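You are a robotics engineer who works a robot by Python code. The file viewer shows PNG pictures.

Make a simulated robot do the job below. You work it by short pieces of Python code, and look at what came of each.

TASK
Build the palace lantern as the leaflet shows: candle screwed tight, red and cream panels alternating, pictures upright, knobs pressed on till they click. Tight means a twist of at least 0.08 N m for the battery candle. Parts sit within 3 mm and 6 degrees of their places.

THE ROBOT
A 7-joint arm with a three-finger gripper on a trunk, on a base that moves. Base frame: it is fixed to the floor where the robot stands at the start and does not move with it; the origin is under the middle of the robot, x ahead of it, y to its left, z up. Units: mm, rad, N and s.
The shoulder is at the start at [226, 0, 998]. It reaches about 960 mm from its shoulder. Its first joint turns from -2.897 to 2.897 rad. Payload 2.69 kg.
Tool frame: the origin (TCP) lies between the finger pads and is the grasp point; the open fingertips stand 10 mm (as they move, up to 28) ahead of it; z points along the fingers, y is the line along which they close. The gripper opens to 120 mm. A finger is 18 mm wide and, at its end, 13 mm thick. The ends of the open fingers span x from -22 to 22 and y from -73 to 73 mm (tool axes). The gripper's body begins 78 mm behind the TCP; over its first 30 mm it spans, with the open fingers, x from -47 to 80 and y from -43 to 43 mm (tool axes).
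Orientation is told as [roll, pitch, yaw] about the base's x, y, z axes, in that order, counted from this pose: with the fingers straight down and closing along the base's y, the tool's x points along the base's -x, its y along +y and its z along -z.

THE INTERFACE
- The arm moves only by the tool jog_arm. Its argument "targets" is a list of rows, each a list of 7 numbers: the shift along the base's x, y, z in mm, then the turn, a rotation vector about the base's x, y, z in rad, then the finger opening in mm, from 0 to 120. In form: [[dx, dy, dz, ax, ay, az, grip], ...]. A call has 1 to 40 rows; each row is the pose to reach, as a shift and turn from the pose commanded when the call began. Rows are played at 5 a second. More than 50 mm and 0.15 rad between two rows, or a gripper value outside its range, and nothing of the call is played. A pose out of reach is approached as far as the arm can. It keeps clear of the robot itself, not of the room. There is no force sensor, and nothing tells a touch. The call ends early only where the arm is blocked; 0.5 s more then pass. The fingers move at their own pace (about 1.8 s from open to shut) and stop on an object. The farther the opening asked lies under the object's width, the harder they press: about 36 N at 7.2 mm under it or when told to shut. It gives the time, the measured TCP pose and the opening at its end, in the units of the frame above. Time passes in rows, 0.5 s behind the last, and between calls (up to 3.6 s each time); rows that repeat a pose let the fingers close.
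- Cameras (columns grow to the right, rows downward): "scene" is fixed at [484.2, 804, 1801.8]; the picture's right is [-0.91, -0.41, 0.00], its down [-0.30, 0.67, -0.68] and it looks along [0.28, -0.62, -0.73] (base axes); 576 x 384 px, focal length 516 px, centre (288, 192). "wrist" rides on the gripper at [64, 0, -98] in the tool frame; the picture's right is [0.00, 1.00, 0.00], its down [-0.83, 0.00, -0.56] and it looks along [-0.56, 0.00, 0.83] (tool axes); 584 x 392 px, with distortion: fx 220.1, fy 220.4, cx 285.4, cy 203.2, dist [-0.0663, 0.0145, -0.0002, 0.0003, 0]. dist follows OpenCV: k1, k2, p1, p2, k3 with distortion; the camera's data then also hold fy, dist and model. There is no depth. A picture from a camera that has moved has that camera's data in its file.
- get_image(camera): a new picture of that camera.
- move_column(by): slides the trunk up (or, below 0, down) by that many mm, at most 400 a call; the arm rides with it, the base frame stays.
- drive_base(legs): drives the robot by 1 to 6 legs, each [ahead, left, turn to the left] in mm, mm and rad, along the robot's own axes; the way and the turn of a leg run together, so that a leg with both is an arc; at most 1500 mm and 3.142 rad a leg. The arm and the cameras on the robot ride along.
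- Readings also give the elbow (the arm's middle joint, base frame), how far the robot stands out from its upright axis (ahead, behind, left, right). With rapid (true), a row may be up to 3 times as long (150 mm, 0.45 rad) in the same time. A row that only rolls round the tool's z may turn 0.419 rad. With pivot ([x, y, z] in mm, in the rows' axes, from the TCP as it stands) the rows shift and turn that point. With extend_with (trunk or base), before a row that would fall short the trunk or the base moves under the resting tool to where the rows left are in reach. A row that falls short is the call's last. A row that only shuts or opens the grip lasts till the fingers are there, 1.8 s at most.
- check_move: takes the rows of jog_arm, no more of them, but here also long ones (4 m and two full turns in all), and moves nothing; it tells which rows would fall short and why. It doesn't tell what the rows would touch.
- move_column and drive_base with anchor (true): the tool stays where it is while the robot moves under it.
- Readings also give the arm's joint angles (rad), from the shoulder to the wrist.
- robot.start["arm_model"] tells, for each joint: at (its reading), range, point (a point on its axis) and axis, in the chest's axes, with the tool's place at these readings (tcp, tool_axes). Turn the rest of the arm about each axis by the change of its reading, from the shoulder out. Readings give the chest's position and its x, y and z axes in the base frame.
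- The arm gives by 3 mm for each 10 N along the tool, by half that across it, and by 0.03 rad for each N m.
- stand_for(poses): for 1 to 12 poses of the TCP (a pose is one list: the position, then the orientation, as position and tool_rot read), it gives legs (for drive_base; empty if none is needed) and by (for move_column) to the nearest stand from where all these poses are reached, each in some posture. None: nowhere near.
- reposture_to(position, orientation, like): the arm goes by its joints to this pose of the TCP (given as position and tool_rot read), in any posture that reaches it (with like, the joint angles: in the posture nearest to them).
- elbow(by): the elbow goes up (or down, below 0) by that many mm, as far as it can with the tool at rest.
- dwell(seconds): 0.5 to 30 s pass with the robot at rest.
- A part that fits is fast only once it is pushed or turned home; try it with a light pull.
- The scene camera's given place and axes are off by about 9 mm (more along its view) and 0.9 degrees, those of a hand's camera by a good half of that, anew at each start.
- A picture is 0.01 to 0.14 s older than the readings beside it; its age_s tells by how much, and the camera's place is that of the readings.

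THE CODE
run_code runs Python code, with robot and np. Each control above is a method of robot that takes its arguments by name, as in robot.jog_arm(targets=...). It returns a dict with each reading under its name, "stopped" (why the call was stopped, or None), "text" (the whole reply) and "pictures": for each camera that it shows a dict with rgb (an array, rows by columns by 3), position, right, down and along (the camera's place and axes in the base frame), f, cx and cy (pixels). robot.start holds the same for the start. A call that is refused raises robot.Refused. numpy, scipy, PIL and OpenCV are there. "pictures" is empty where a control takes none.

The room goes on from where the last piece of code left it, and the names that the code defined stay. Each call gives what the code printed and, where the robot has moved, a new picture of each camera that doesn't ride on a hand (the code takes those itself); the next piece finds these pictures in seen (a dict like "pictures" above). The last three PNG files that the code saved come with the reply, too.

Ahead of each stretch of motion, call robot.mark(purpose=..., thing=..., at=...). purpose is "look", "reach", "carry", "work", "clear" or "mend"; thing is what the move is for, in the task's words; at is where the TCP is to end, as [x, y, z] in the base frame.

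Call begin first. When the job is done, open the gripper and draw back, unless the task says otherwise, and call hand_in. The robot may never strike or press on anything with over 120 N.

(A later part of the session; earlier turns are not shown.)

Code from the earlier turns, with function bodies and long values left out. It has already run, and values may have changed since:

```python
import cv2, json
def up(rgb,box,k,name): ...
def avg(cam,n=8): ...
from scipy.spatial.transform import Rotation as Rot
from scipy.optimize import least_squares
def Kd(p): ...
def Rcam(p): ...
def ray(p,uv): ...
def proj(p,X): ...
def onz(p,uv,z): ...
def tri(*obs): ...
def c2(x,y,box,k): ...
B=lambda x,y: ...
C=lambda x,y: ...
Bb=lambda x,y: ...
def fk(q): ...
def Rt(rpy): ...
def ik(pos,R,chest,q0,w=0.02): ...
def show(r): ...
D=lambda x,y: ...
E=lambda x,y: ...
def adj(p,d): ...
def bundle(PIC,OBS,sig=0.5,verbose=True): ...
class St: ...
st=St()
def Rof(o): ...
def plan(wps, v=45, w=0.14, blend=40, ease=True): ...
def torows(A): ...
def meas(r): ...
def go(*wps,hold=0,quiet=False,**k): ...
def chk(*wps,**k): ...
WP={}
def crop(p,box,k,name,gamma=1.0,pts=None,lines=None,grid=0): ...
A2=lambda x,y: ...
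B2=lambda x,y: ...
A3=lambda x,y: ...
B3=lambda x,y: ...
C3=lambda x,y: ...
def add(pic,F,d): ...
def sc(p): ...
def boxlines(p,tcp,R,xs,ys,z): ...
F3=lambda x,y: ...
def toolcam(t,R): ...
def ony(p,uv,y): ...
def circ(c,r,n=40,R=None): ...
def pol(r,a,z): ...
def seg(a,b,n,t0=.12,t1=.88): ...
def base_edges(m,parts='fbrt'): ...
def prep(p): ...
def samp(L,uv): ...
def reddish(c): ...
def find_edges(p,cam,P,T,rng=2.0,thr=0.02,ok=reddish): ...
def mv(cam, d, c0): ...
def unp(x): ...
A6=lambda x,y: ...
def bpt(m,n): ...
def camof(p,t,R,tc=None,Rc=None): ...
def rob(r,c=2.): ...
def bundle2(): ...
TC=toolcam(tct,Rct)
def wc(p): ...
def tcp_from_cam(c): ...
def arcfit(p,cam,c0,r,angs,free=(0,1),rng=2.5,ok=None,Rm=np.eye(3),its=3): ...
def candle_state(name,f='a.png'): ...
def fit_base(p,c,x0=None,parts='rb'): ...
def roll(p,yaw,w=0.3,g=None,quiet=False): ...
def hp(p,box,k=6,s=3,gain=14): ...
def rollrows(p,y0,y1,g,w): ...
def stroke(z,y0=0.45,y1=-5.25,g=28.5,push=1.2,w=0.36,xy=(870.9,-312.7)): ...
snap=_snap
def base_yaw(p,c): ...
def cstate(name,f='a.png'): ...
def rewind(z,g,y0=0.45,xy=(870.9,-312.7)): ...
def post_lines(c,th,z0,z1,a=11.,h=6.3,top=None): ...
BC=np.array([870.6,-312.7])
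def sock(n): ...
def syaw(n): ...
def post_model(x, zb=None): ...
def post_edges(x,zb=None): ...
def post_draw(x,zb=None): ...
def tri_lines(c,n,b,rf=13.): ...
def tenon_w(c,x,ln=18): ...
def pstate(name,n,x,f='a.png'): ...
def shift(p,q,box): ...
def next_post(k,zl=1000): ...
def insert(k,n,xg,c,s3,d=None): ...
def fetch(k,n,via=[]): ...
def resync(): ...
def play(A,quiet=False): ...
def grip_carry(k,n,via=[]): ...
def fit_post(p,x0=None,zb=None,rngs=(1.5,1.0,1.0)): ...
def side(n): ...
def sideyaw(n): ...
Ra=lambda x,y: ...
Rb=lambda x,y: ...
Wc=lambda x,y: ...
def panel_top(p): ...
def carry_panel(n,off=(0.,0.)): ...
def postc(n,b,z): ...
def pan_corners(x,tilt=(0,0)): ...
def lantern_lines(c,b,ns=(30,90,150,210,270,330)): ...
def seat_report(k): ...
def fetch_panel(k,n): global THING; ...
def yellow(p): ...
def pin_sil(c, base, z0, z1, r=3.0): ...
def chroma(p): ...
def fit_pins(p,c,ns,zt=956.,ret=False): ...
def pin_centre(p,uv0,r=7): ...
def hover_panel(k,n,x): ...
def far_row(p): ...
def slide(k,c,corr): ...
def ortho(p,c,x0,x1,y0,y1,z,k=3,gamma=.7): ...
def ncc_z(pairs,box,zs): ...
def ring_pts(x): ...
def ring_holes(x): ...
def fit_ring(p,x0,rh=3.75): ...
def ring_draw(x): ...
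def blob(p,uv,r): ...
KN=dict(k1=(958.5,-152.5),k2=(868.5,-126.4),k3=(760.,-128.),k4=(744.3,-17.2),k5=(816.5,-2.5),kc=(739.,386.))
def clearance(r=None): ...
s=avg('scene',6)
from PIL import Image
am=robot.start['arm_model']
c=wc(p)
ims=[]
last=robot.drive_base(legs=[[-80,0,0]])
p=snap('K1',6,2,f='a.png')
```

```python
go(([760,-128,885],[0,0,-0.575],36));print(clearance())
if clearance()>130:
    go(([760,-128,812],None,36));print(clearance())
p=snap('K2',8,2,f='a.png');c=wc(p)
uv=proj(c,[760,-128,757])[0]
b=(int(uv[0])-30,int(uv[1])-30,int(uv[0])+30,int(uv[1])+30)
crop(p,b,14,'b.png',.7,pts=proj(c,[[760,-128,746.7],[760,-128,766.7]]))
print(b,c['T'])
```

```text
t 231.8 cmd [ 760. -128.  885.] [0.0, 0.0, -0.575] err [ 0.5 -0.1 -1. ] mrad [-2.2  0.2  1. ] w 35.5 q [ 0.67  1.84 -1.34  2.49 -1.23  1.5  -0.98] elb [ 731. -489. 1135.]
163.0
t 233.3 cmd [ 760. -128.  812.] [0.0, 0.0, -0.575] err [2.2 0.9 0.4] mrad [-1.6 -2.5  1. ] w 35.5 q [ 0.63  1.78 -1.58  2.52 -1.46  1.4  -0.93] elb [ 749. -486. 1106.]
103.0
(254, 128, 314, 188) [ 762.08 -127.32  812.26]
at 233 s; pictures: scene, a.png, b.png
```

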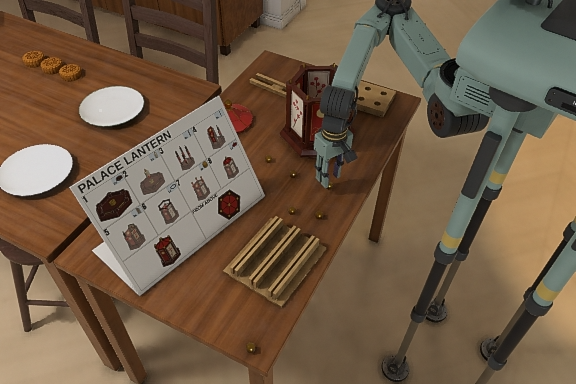

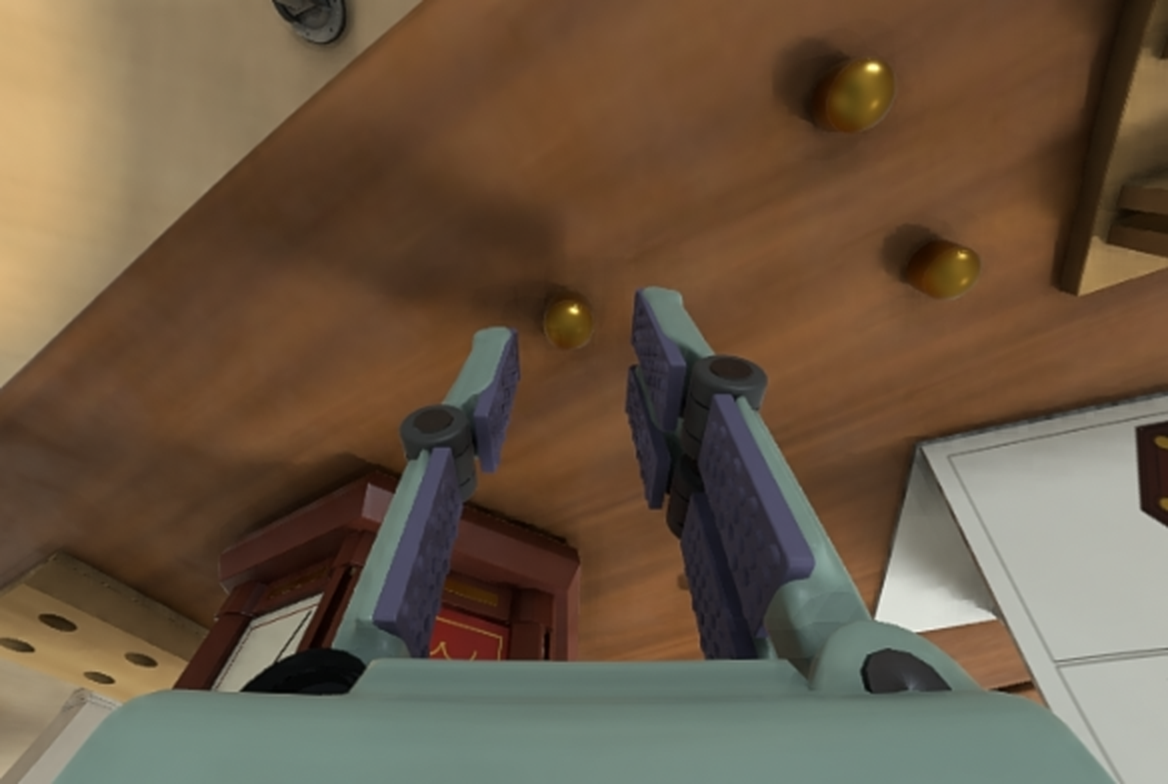

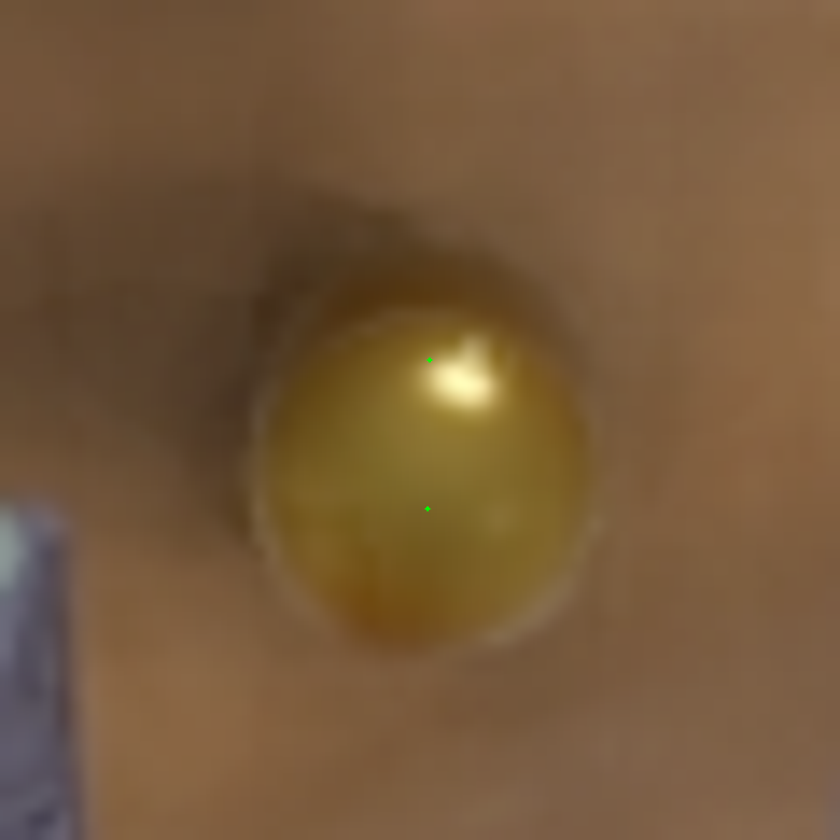

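```python
def knob_pts(c0,r=9.5,h=12,d=9.5,up_=np.array([0,0,1.]),n=48):
    a=np.linspace(0,2*np.pi,n,endpoint=False);e1=np.cross(up_,[0,1,0]);e1/=np.linalg.norm(e1);e2=np.cross(up_,e1)
    prof=[(r,0),(r,h)]+[(r*np.cos(t),h+d*np.sin(t)) for t in np.linspace(.1,np.pi/2,12)]
    return np.concatenate([np.array(c0)+np.outer(np.cos(a),e1)*rr+np.outer(np.sin(a),e2)*rr+up_*z for rr,z in prof])
def sil(cam,P):
    uv=proj(cam,P).astype(np.float32);h=cv2.convexHull(uv)[:,0];return np.r_[h,h[:1]]
p=WP['K2'];c=wc(p);ims=[];ims2=[]
for k in ('k3','k4','k5'):
    uv=proj(c,[*KN[k],757])[0];b=(int(uv[0])-28,max(0,int(uv[1])-28),int(uv[0])+28,max(0,int(uv[1])-28)+56)
    ims.append(crop(p,b,9,None,.6));ims2.append(crop(p,b,9,None,.6,lines=[sil(c,knob_pts([*KN[k],746.7]))]))
Image.fromarray(np.vstack([np.hstack(ims),np.hstack(ims2)])).save('a.png')
```

```text
at 233 s; pictures: a.png
```

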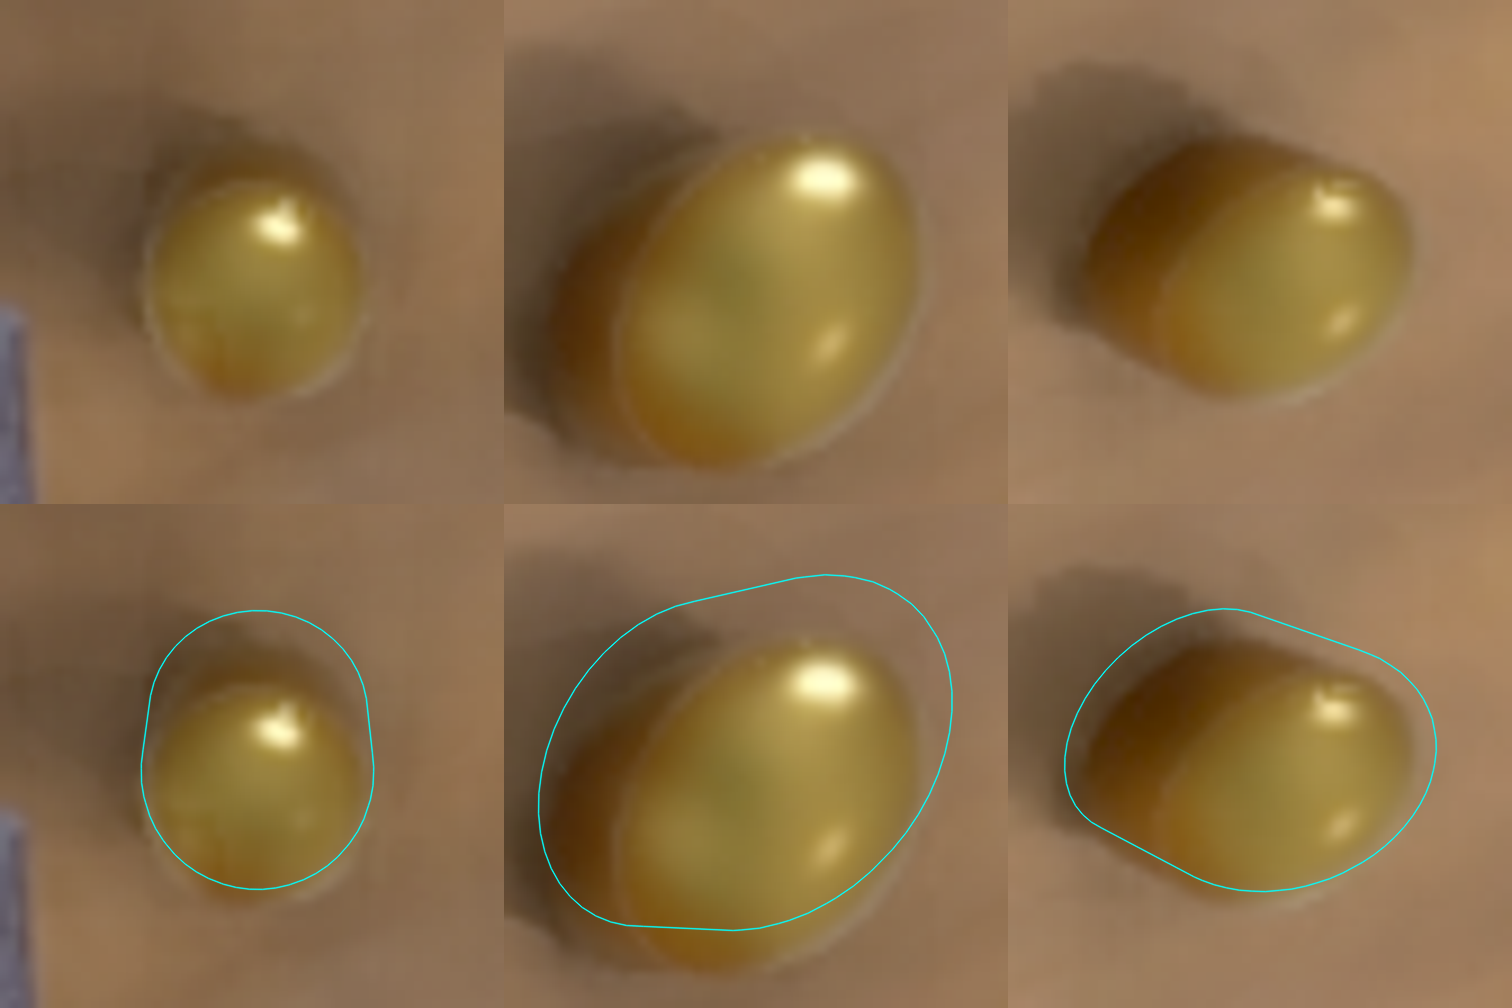

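```python
O={'k3':([(255,143),(320,165),(355,230),(365,290),(345,350),(300,390),(245,405),(185,375),(148,310),(145,270),(165,200),(200,160)],[(250,182),(185,205),(320,205)],0),
'k4':([(820,133),(885,165),(922,250),(900,345),(830,430),(720,472),(650,455),(590,420),(553,335),(575,260),(640,195),(720,160)],[(617,335),(640,240),(700,175)],504),
'k5':([(1240,135),(1160,165),(1100,240),(1085,290),(1110,335),(1180,380),(1250,403),(1340,380),(1400,315),(1417,240),(1380,180),(1310,152)],[(1165,300),(1200,235),(1270,180)],1008)}
B={}
for k in O:
    uv=proj(c,[*KN[k],757])[0];B[k]=(int(uv[0])-28,max(0,int(uv[1])-28))
def sd(poly,pts): return np.array([cv2.pointPolygonTest((poly*100).astype(np.float32).reshape(-1,1,2),(float(u*100),float(v*100)),True)/100 for u,v in pts])
def res(x):
    r,h,d=x[:3];out=[]
    for i,k in enumerate(O):
        c0=[x[3+2*i],x[4+2*i],746.7];T=lambda L:(np.array(L)-[O[k][2],0])/9+B[k]
        out+=list(sd(sil(c,knob_pts(c0,r,h,d)),T(O[k][0])))
        a=np.linspace(0,2*np.pi,72);rim=proj(c,np.array(c0)+np.stack([r*np.cos(a),r*np.sin(a),h+0*a],1))
        out+=list(sd(rim,T(O[k][1])))
    return np.array(out)
x0=np.r_[9,12,6,KN['k3'],KN['k4'],KN['k5']]
s=least_squares(lambda d:res(x0+d),np.zeros(9)+1e-3,diff_step=None,x_scale=1,jac=lambda d:np.stack([(res(x0+d+e*.02)-res(x0+d-e*.02))/.04 for e in np.eye(9)],1))
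x=x0+s.x;print(x.round(2),np.sqrt((s.fun**2).mean()))
ims=[]
for i,k in enumerate(O):
    b=(*B[k],B[k][0]+56,B[k][1]+56);ims.append(crop(p,b,9,None,.6,lines=[sil(c,knob_pts([x[3+2*i],x[4+2*i],746.7],*x[:3]))]))
Image.fromarray(np.hstack(ims)).save('a.png')
print(c['T'],c['RT'].T@(np.r_[x[3:5],746.7]-c['T']))
```

```text
[   9.23    9.07    8.76  762.48 -129.96  747.45  -17.29  819.94   -1.31] 0.46262497077963916
[ 762.08 -127.32  812.26] [-1.72 -2.03 65.56]
at 233 s; pictures: a.png
```

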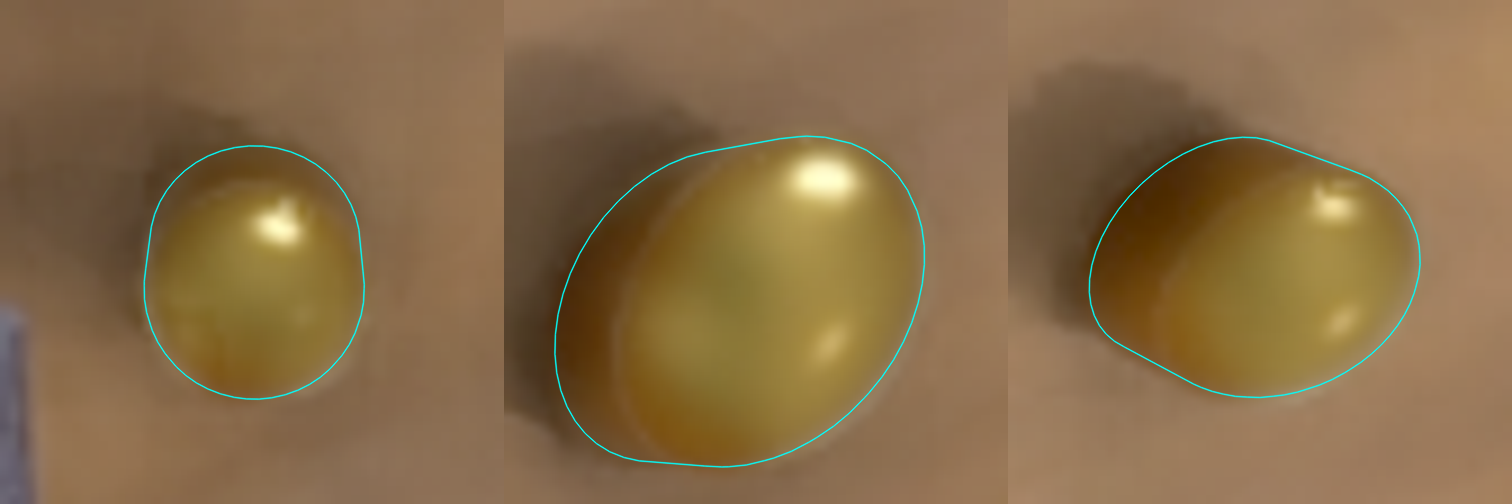

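```python
KR,KH,KD=9.1,9.0,8.9
KN['k4']=(746.5,-17.5);KN['k5']=(819,-1.5)
rel=c['RT'].T@(np.r_[x[3:5],746.7]-c['T'])
d=Rof(st.o)@np.r_[rel[:2]-[.5,.4],0]
aim=st.p[:2]+d[:2];print(aim)
go(([*aim,777.4],None,32));print(clearance())
p=snap('K3h',4,2,f=None)
go((None,None,9),hold=3)
p=snap('K3g',8,2,f='a.png')
uv=proj(TC,[0.5,0.4,22])[0];b=(int(uv[0])-40,int(uv[1])-40,int(uv[0])+40,int(uv[1])+40)
L=[sil(TC,knob_pts([.5,.4,30.5],KR,KH,KD,np.array([0,0,-1.])))]
Image.fromarray(np.hstack([crop(WP['K3h'],b,9,None,.6,lines=L),crop(p,b,9,None,.6,lines=L)])).save('b.png')
```

```text
[ 760.54 -131.25]
t 234.1 cmd [ 760.54 -131.25  777.4 ] [0.0, 0.0, -0.575] err [ 0.96 -0.35  0.4 ] mrad [ 0.8 -0.5  1. ] w 31.5 q [ 0.62  1.74 -1.69  2.53 -1.57  1.36 -0.92] elb [ 753. -485. 1091.]
74.0
t 235.9 cmd [ 760.54 -131.25  777.4 ] [0.0, 0.0, -0.575] err [ 0.76 -0.45 -0.1 ] mrad [ 0.8 -0.5  1. ] w 18.4 q [ 0.63  1.74 -1.7   2.53 -1.57  1.36 -0.92] elb [ 753. -485. 1091.]
at 236 s; pictures: scene, a.png, b.png
```

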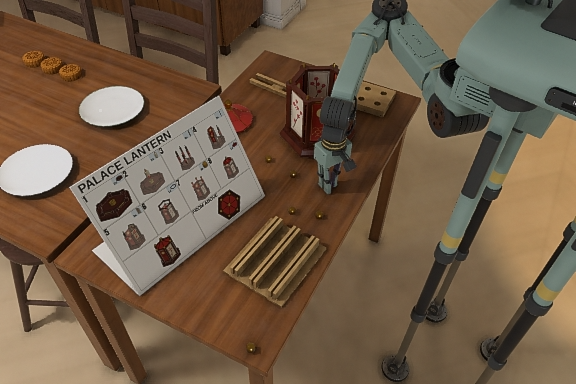

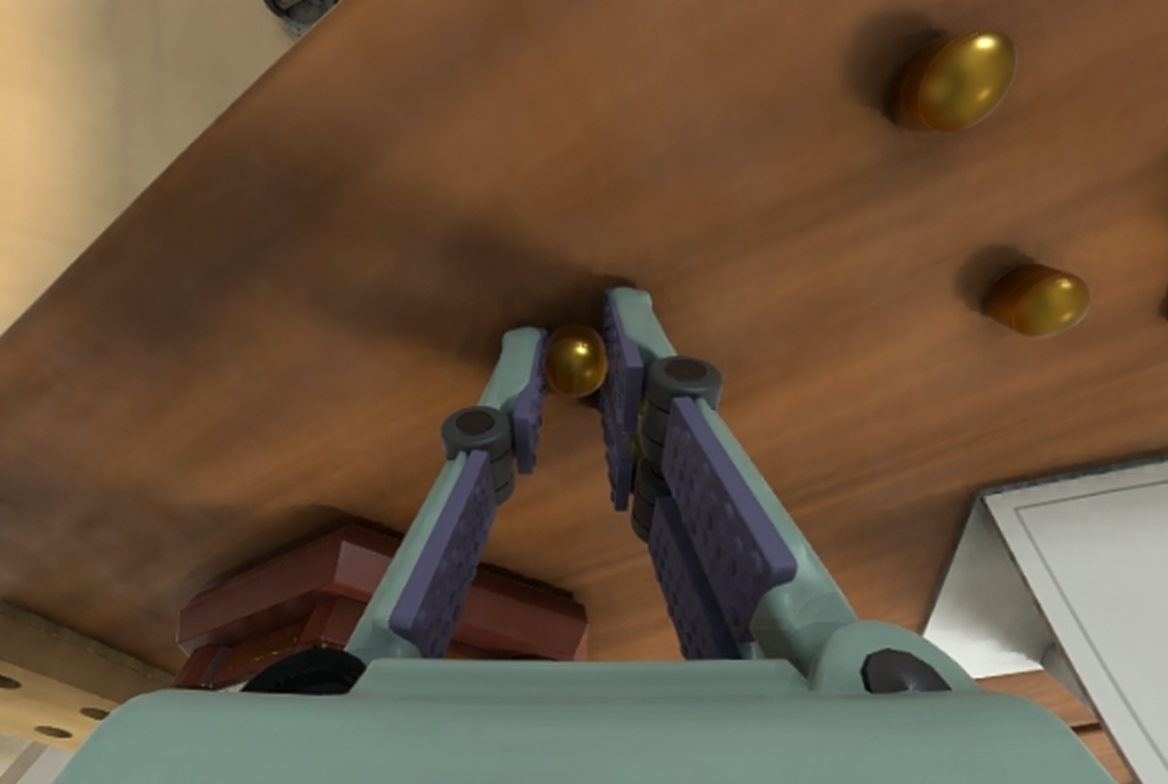

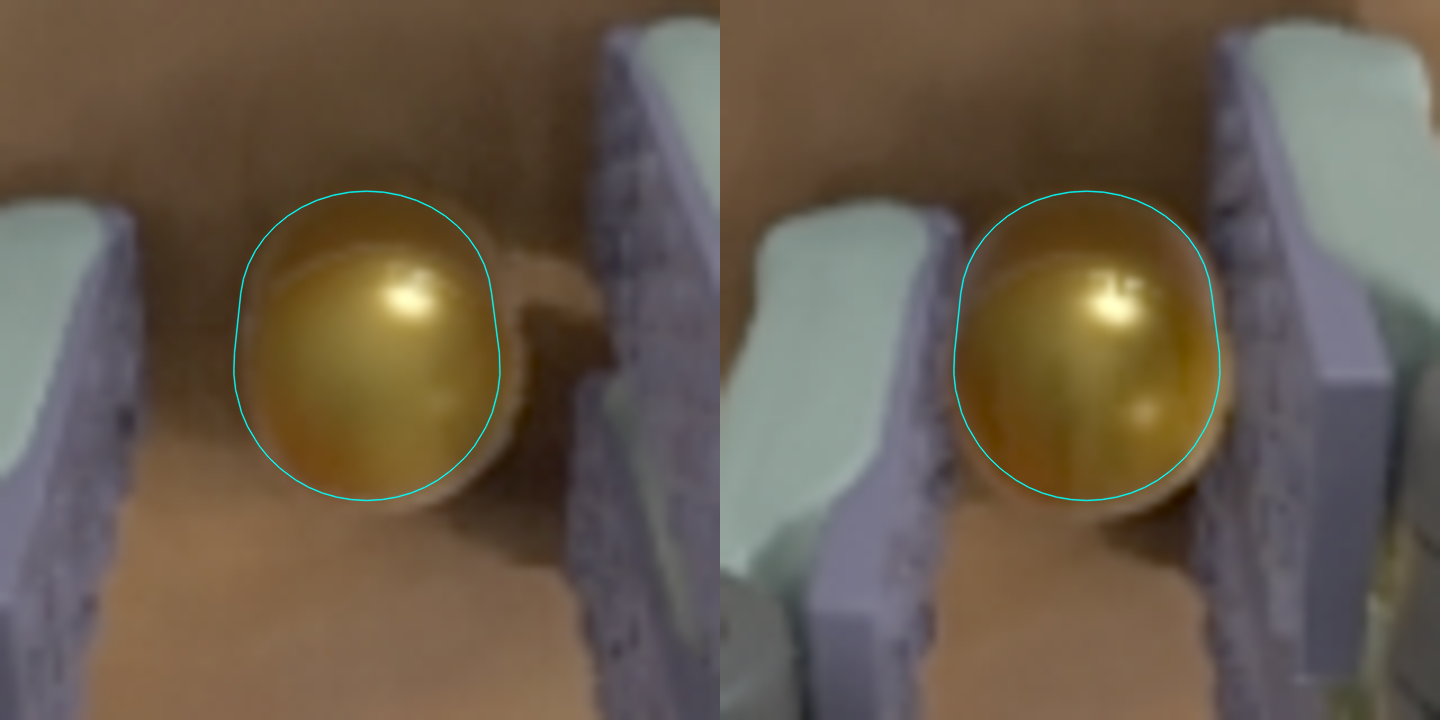

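```python
KR,KH,KD=9.8,9.7,9.7
s_=sock(150)[:2]
robot.mark(purpose='carry',thing='knob',at=[*s_,976])
def rad(n,R): 
    v=sock(n)[:2]-BC;return BC+v/np.linalg.norm(v)*R
go(([*st.p[:2],830],None,None),([772,-165,1022],None,None),([*s_,1021],None,None),blend=50);print(clearance())
p=snap('K3s',8,2,f='a.png');c=wc(p)
def pin_pts(c0,top=958.5,z0=945.3,r=3): return knob_pts([c0[0],c0[1],z0],r,top-z0-r,r,n=24)
uv=proj(TC,[0.5,0.4,45])[0];b=(int(uv[0])-45,int(uv[1])-50,int(uv[0])+45,int(uv[1])+45)
L=[sil(TC,knob_pts([-.2,.7,30.5],KR,KH,KD,np.array([0,0,-1.]))),sil(c,pin_pts(s_))]
Image.fromarray(np.hstack([crop(p,b,9,None,.6),crop(p,b,9,None,.6,lines=L)])).save('b.png');print(b,c['T'])
```

```text
t 238.2 cmd [ 799.48 -266.16 1021.  ] [0.0, 0.0, -0.575] err [0.12 0.46 0.  ] mrad [ 0.8 -0.5  1. ] w 18.4 q [ 1.08  1.86 -1.    2.24 -0.97  1.8  -1.49] elb [ 610. -558. 1155.]
261.0
(242, 115, 332, 210) [ 799.12 -266.08 1020.28]
at 238 s; pictures: scene, a.png, b.png
```

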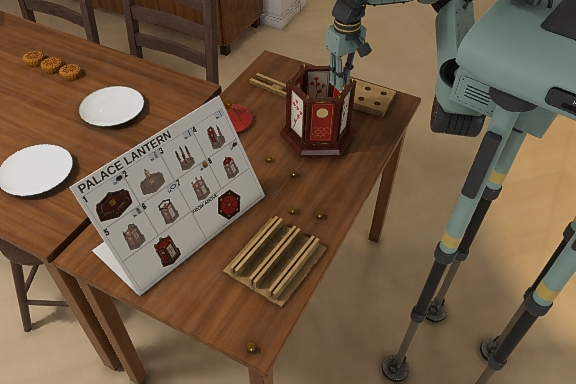

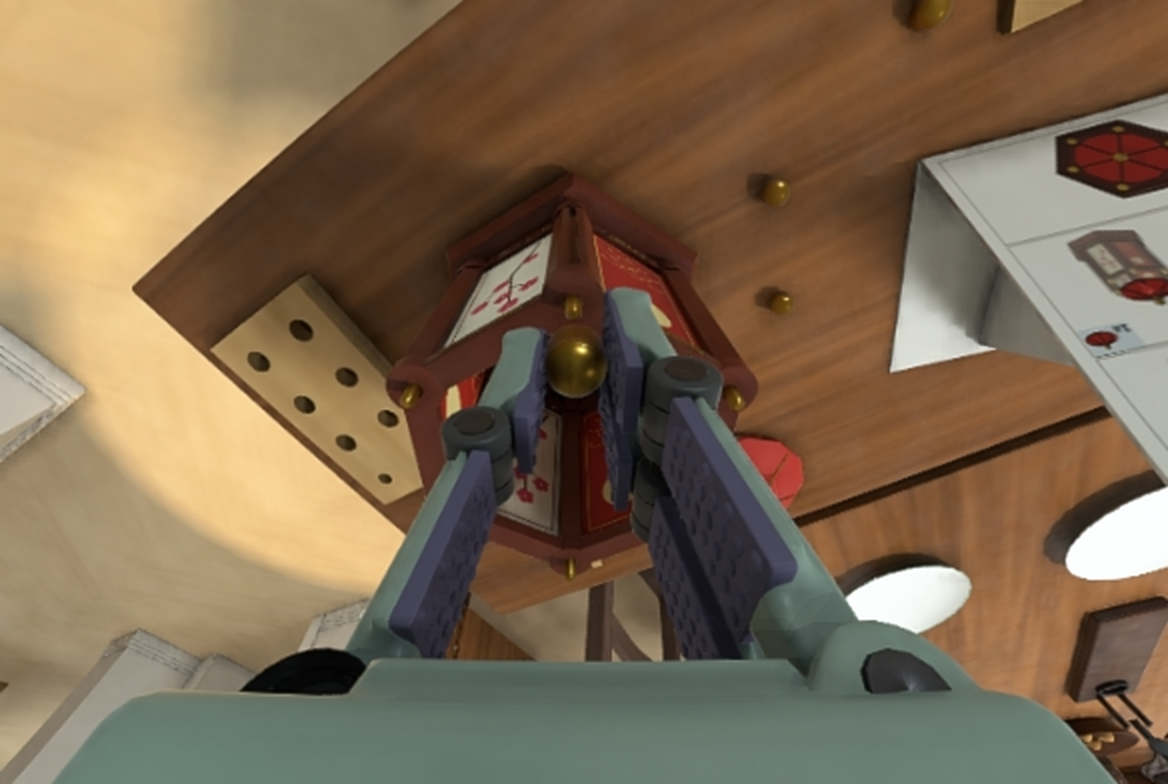

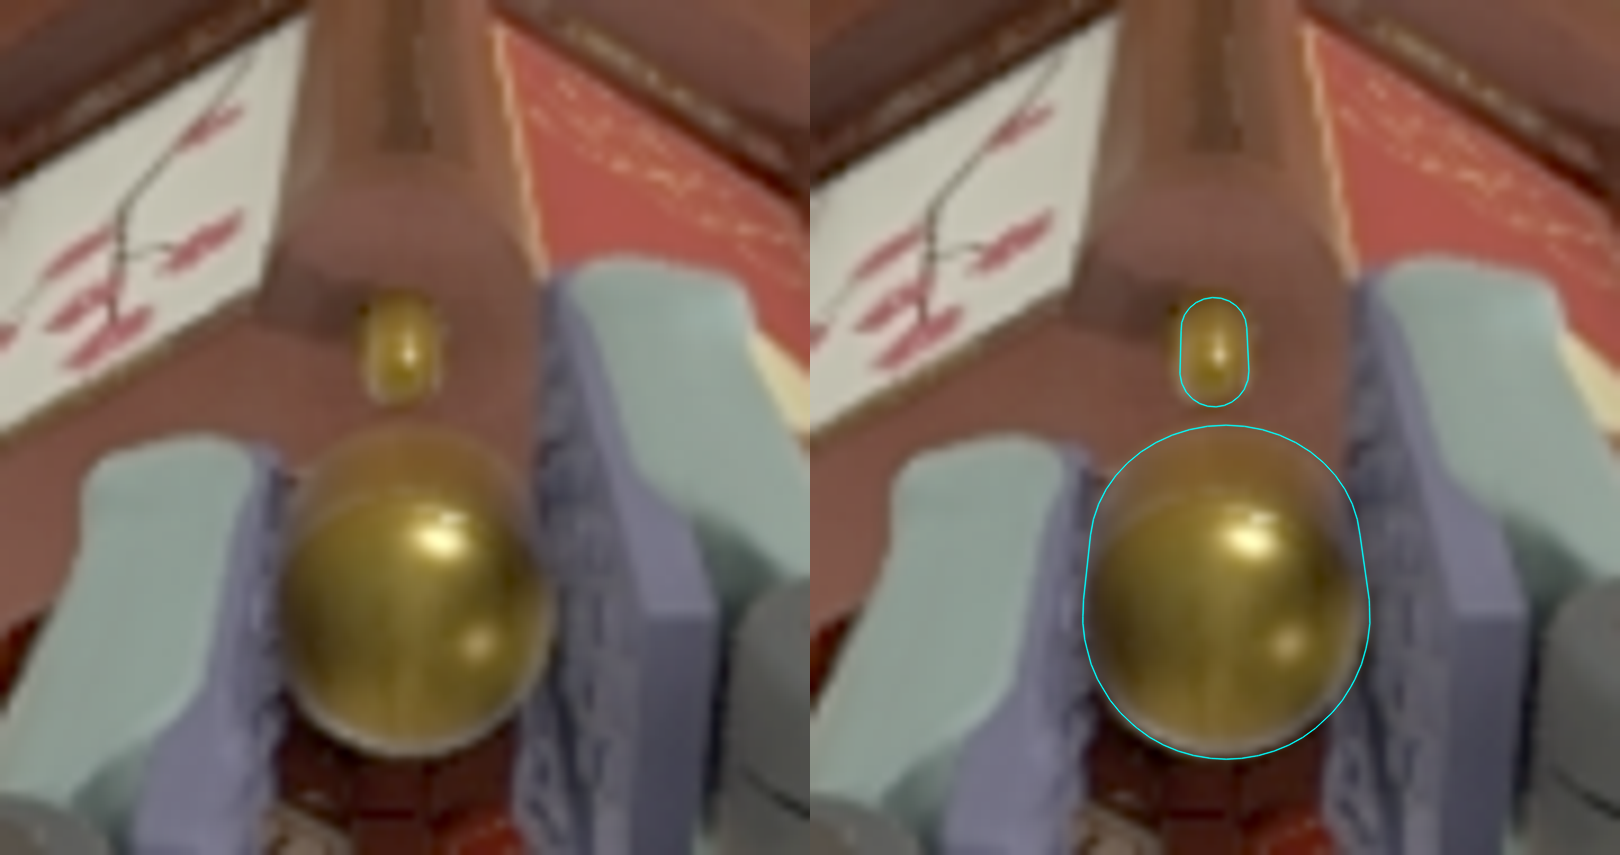

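```python
rel=c['RT'].T@(np.r_[s_,955]-c['T']);print(rel)
rel[1]-=0.1
d=Rof(st.o)@np.r_[rel[:2]-[-.2,.7],0];aim=st.p[:2]+d[:2];print(aim)
robot.mark(purpose='work',thing='knob',at=[*aim,969])
go(([*aim,993],None,None),([*aim,978],None,None),v=12,blend=5)
p=snap('K3i',8,2,f='a.png');c=wc(p);print(c['T'])
def showk(p,kp=(-.2,.7,30.5),f='b.png',n=None):
    c=wc(p);uv=proj(TC,[0.5,0.4,45])[0];b=(int(uv[0])-45,int(uv[1])-40,int(uv[0])+45,int(uv[1])+50)
    L=[sil(TC,knob_pts(kp,9.6,9.7,9.7,np.array([0,0,-1.])))]
    if n is not None:
        a=np.linspace(0,2*np.pi,60);L.append(proj(c,np.c_[sock(n)[0]+13*np.cos(a),sock(n)[1]+13*np.sin(a),945.3+0*a]))
    im=np.hstack([crop(p,b,9,None,.6),crop(p,b,9,None,.6,lines=L)])
    if f:Image.fromarray(im).save(f)
    return im
showk(p,n=150);
```

```text
[-0.41  0.03 65.28]
[ 799.23 -266.92]
t 239.5 cmd [ 799.23 -266.92  978.  ] [0.0, 0.0, -0.575] err [ 0.67  0.62 -0.3 ] mrad [-2.2  0.2  3. ] w 18.4 q [ 1.09  1.82 -1.09  2.31 -1.06  1.74 -1.48] elb [ 609. -566. 1137.]
[ 800.26 -266.24  977.98]
at 239 s; pictures: scene, a.png, b.png
```

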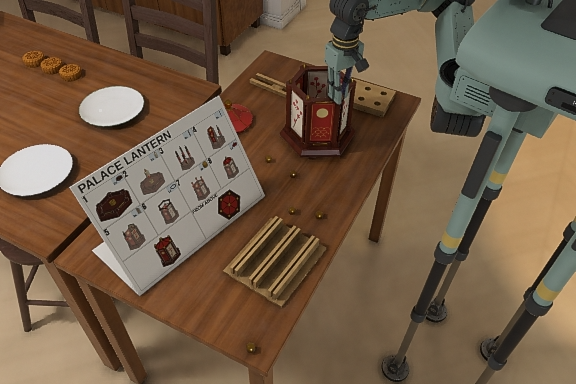

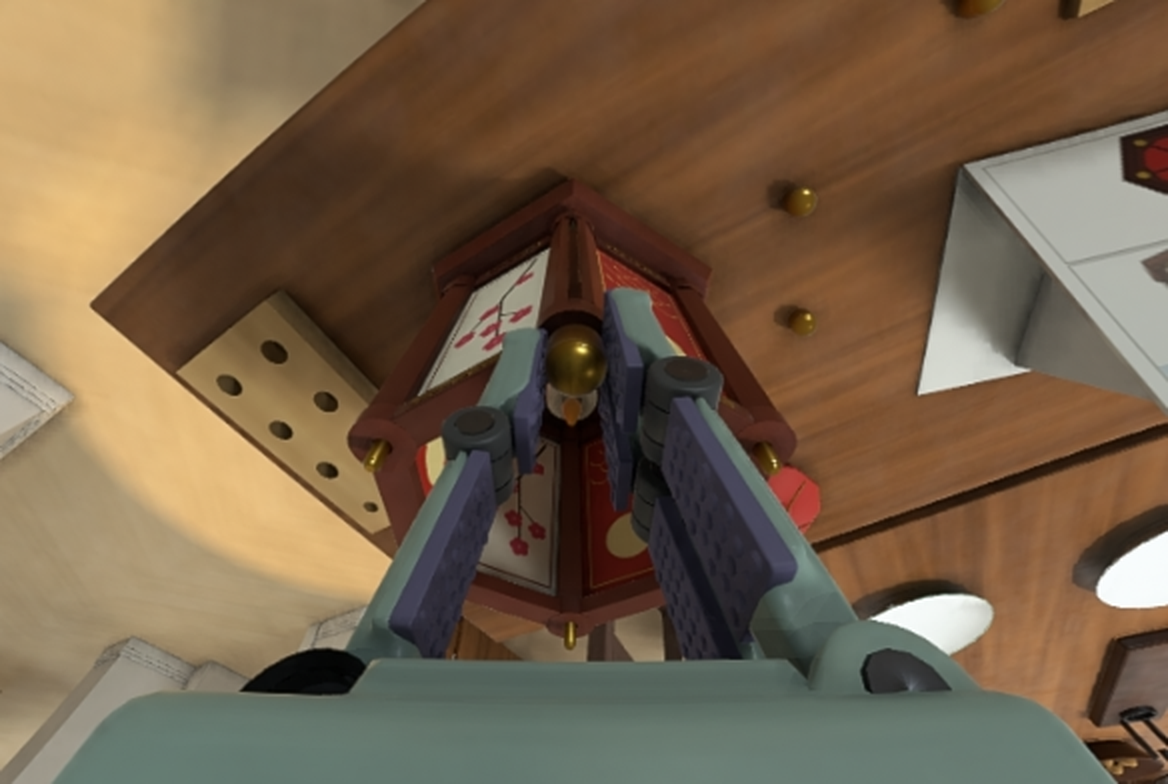

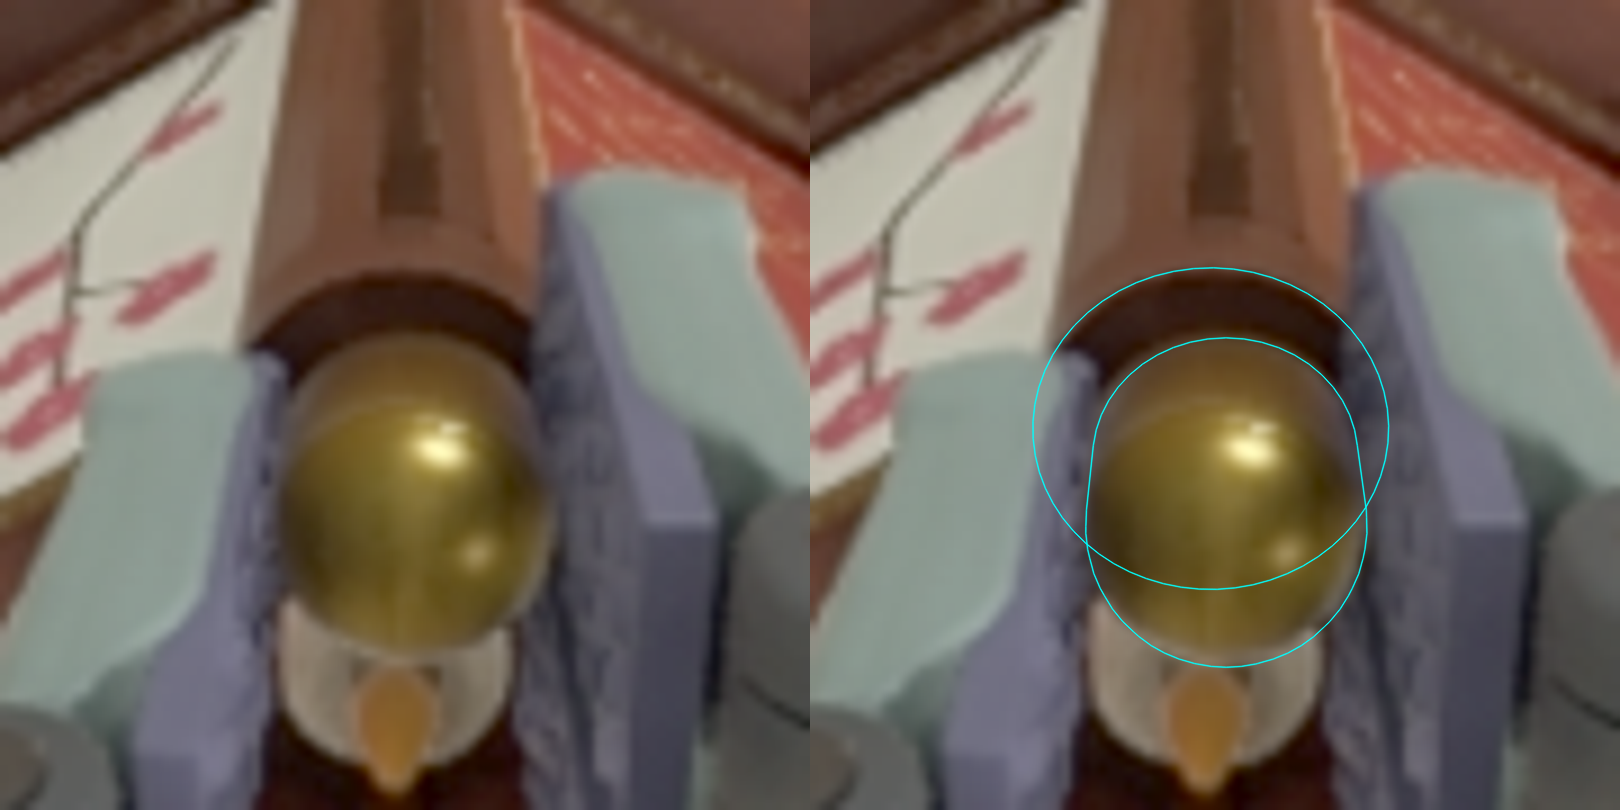

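```python
go(([*aim,968.5],None,None),v=4,hold=1)
q=snap('K3p',8,2,f='a.png');print(wc(q)['T'])
Image.fromarray(np.hstack([showk(p,f=None)[:,:810],showk(q,f=None)[:,:810]])).save('b.png')
```

```text
t 240.5 cmd [ 799.23 -266.92  968.5 ] [0.0, 0.0, -0.575] err [0.17 1.52 7.6 ] mrad [-1.6 -2.5 -2. ] w 18.4 q [ 1.09  1.81 -1.09  2.32 -1.07  1.74 -1.48] elb [ 607. -564. 1133.]
[ 799.26 -266.22  976.38]
at 241 s; pictures: scene, a.png, b.png
```

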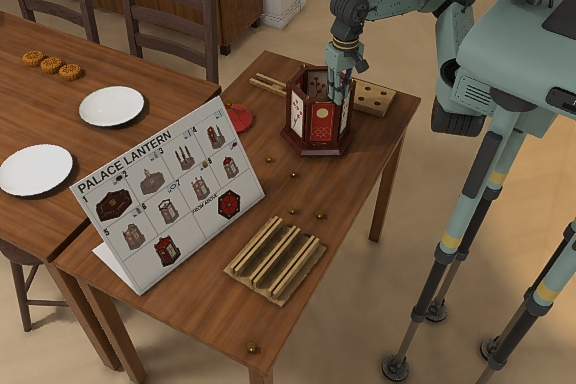

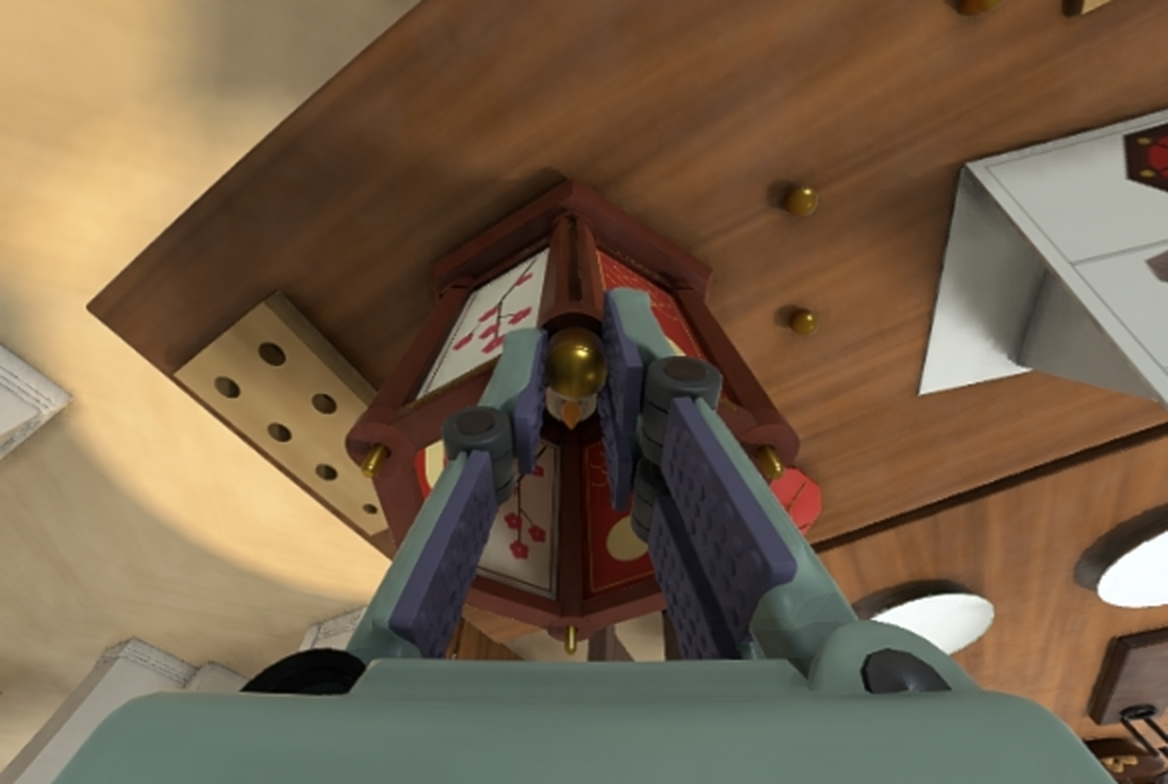

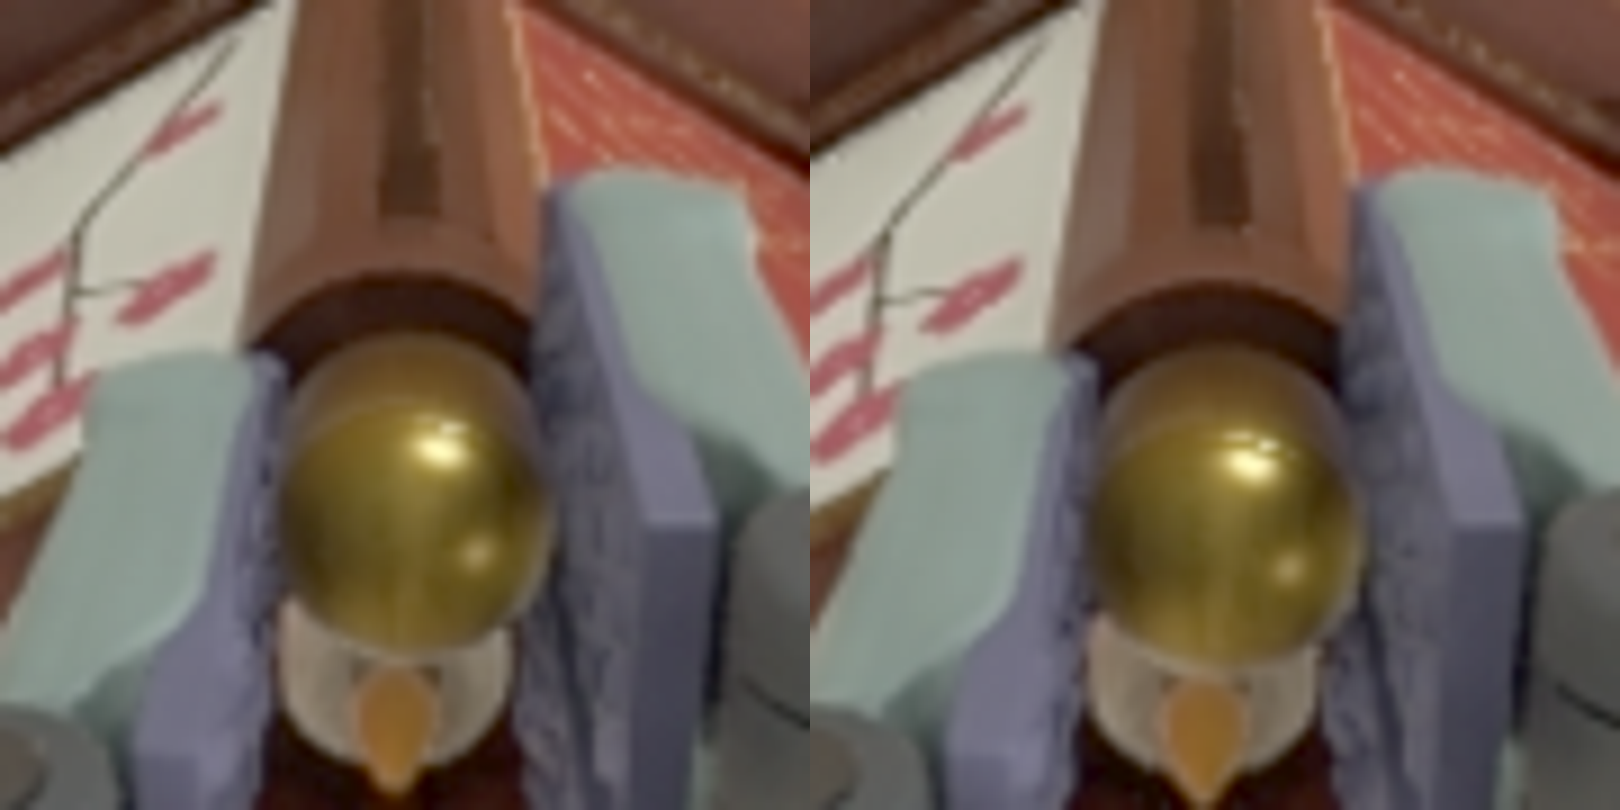

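```python
def relpose(p,q,feats,r=9,verbose=True):
    c=wc(p);P=[];U=[]
    for uv,z in feats:
        b=(int(uv[0])-r,int(uv[1])-r,int(uv[0])+r,int(uv[1])+r)
        if b[0]<0 or b[1]<0 or b[2]>584 or b[3]>392: continue
        s=shift(p,q,b)
        if np.isnan(s[0]) or s[2]<.9: continue
        X=onz(c,uv,z);P.append(X);U.append(np.array(uv)+s[:2])
    P=np.array(P);U=np.array(U)
    def cam(x): return camof(p,c['T']+x[:3],Rot.from_rotvec(x[3:]/1000).as_matrix()@c['RT'])
    s=least_squares(lambda x:(proj(cam(x),P)-U).ravel(),np.zeros(6),loss='soft_l1',f_scale=.1)
    if verbose:print('rel',s.x.round(2),'n',len(P),'rms',np.sqrt((s.fun**2).mean()).round(3))
    return s.x,cam(s.x)
F150=[((188,228),952),((383,228),952),((285,316),952),((137,176),780),((114,192),780),((163,200),780),((140,215),780),((285,92),757),((400,100),756),((401,160),756),((48,151),746.7),((461,195),747),((483,82),747),((250,160),850),((260,265),860)]
p=WP['K3i'];q=WP['K3p']
x,cq=relpose(p,q,F150)
print('knob hl',shift(p,q,(276,166,300,192)),'boss',shift(p,q,(272,151,301,160)))
def vprof(p,u0,u1,v0,v1):
    return p['rgb'][v0:v1,u0:u1].astype(float).mean(1)
for P_ in (p,q):
    print(np.round(vprof(P_,285,290,151,172)).astype(int).T)
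for z in (30.5,29.5,28.5):print(z,proj(TC,[[-.2+9.6,.7,z],[-.2+13,.7,z],[-.2,.7,z-10]]))
```

```text
rel [-0.08 -0.19 -2.55  1.19 -2.5  -1.9 ] n 15 rms 0.091
knob hl [0.08 1.6  0.99] boss [0.34 1.27 0.99]
[[ 59  63  66  59  33  19  18  16  17  18  22  37  47  49  52  57  62  67  79  85 106]
 [ 30  33  36  33  14   5   6   6   6   6   9  22  29  28  30  34  37  43  54  60  79]
 [ 19  21  24  23   7   1   3   3   3   2   2  10  12  10   9  10  10  13  20  17  28]]
[[56 59 64 67 66 37 23 20 19 18 17 19 27 37 40 43 48 54 59 67 76]
 [30 31 32 36 38 15  7  7  8  7  6  7 13 21 22 24 27 32 36 44 53]
 [19 19 20 24 27  7  1  4  5  4  2  1  5  9  8  7  8 10 11 14 17]]
30.5 [[288.22 162.54]
 [288.25 157.44]
 [288.26 183.72]]
29.5 [[288.23 163.19]
 [288.27 158.07]
 [288.27 184.52]]
28.5 [[288.25 163.85]
 [288.28 158.71]
 [288.28 185.33]]
at 241 s; pictures: none, as the robot has not moved
```

```python
go(([*aim,980.5],None,None),v=5,hold=1)
l=snap('K3l',8,2,f='a.png');print(wc(l)['T'])
x,cl=relpose(p,l,F150[3:13]+F150[:3])
print('knob hl',shift(p,l,(276,166,300,192)),'boss',shift(p,l,(272,151,301,160)))
for P_ in (l,):
    print(np.round(vprof(P_,285,290,151,172)).astype(int).T)
Image.fromarray(np.hstack([showk(p,f=None)[:,:810],showk(l,f=None)[:,:810]])).save('b.png')
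```

```text
t 241.7 cmd [ 799.23 -266.92  980.5 ] [0.0, 0.0, -0.575] err [1.37 0.22 0.7 ] mrad [-0.8  0.5  0. ] w 18.4 q [ 1.09  1.82 -1.08  2.31 -1.05  1.74 -1.48] elb [ 611. -563. 1136.]
[ 800.28 -266.58  981.16]
rel [-1.19  3.2   0.59 -9.94 -9.05 -1.64] n 11 rms 0.333
knob hl [0.08 1.61 0.99] boss [0.57 1.42 0.98]
[[53 55 58 62 62 39 24 19 19 17 16 17 26 36 39 43 47 53 58 65 75]
 [28 28 29 32 34 17  8  6  7  6  5  5 13 20 22 24 27 31 36 42 52]
 [18 18 19 22 25  9  2  3  4  4  2  1  5  8  7  7  8  9 10 13 16]]
at 242 s; pictures: scene, a.png, b.png
```

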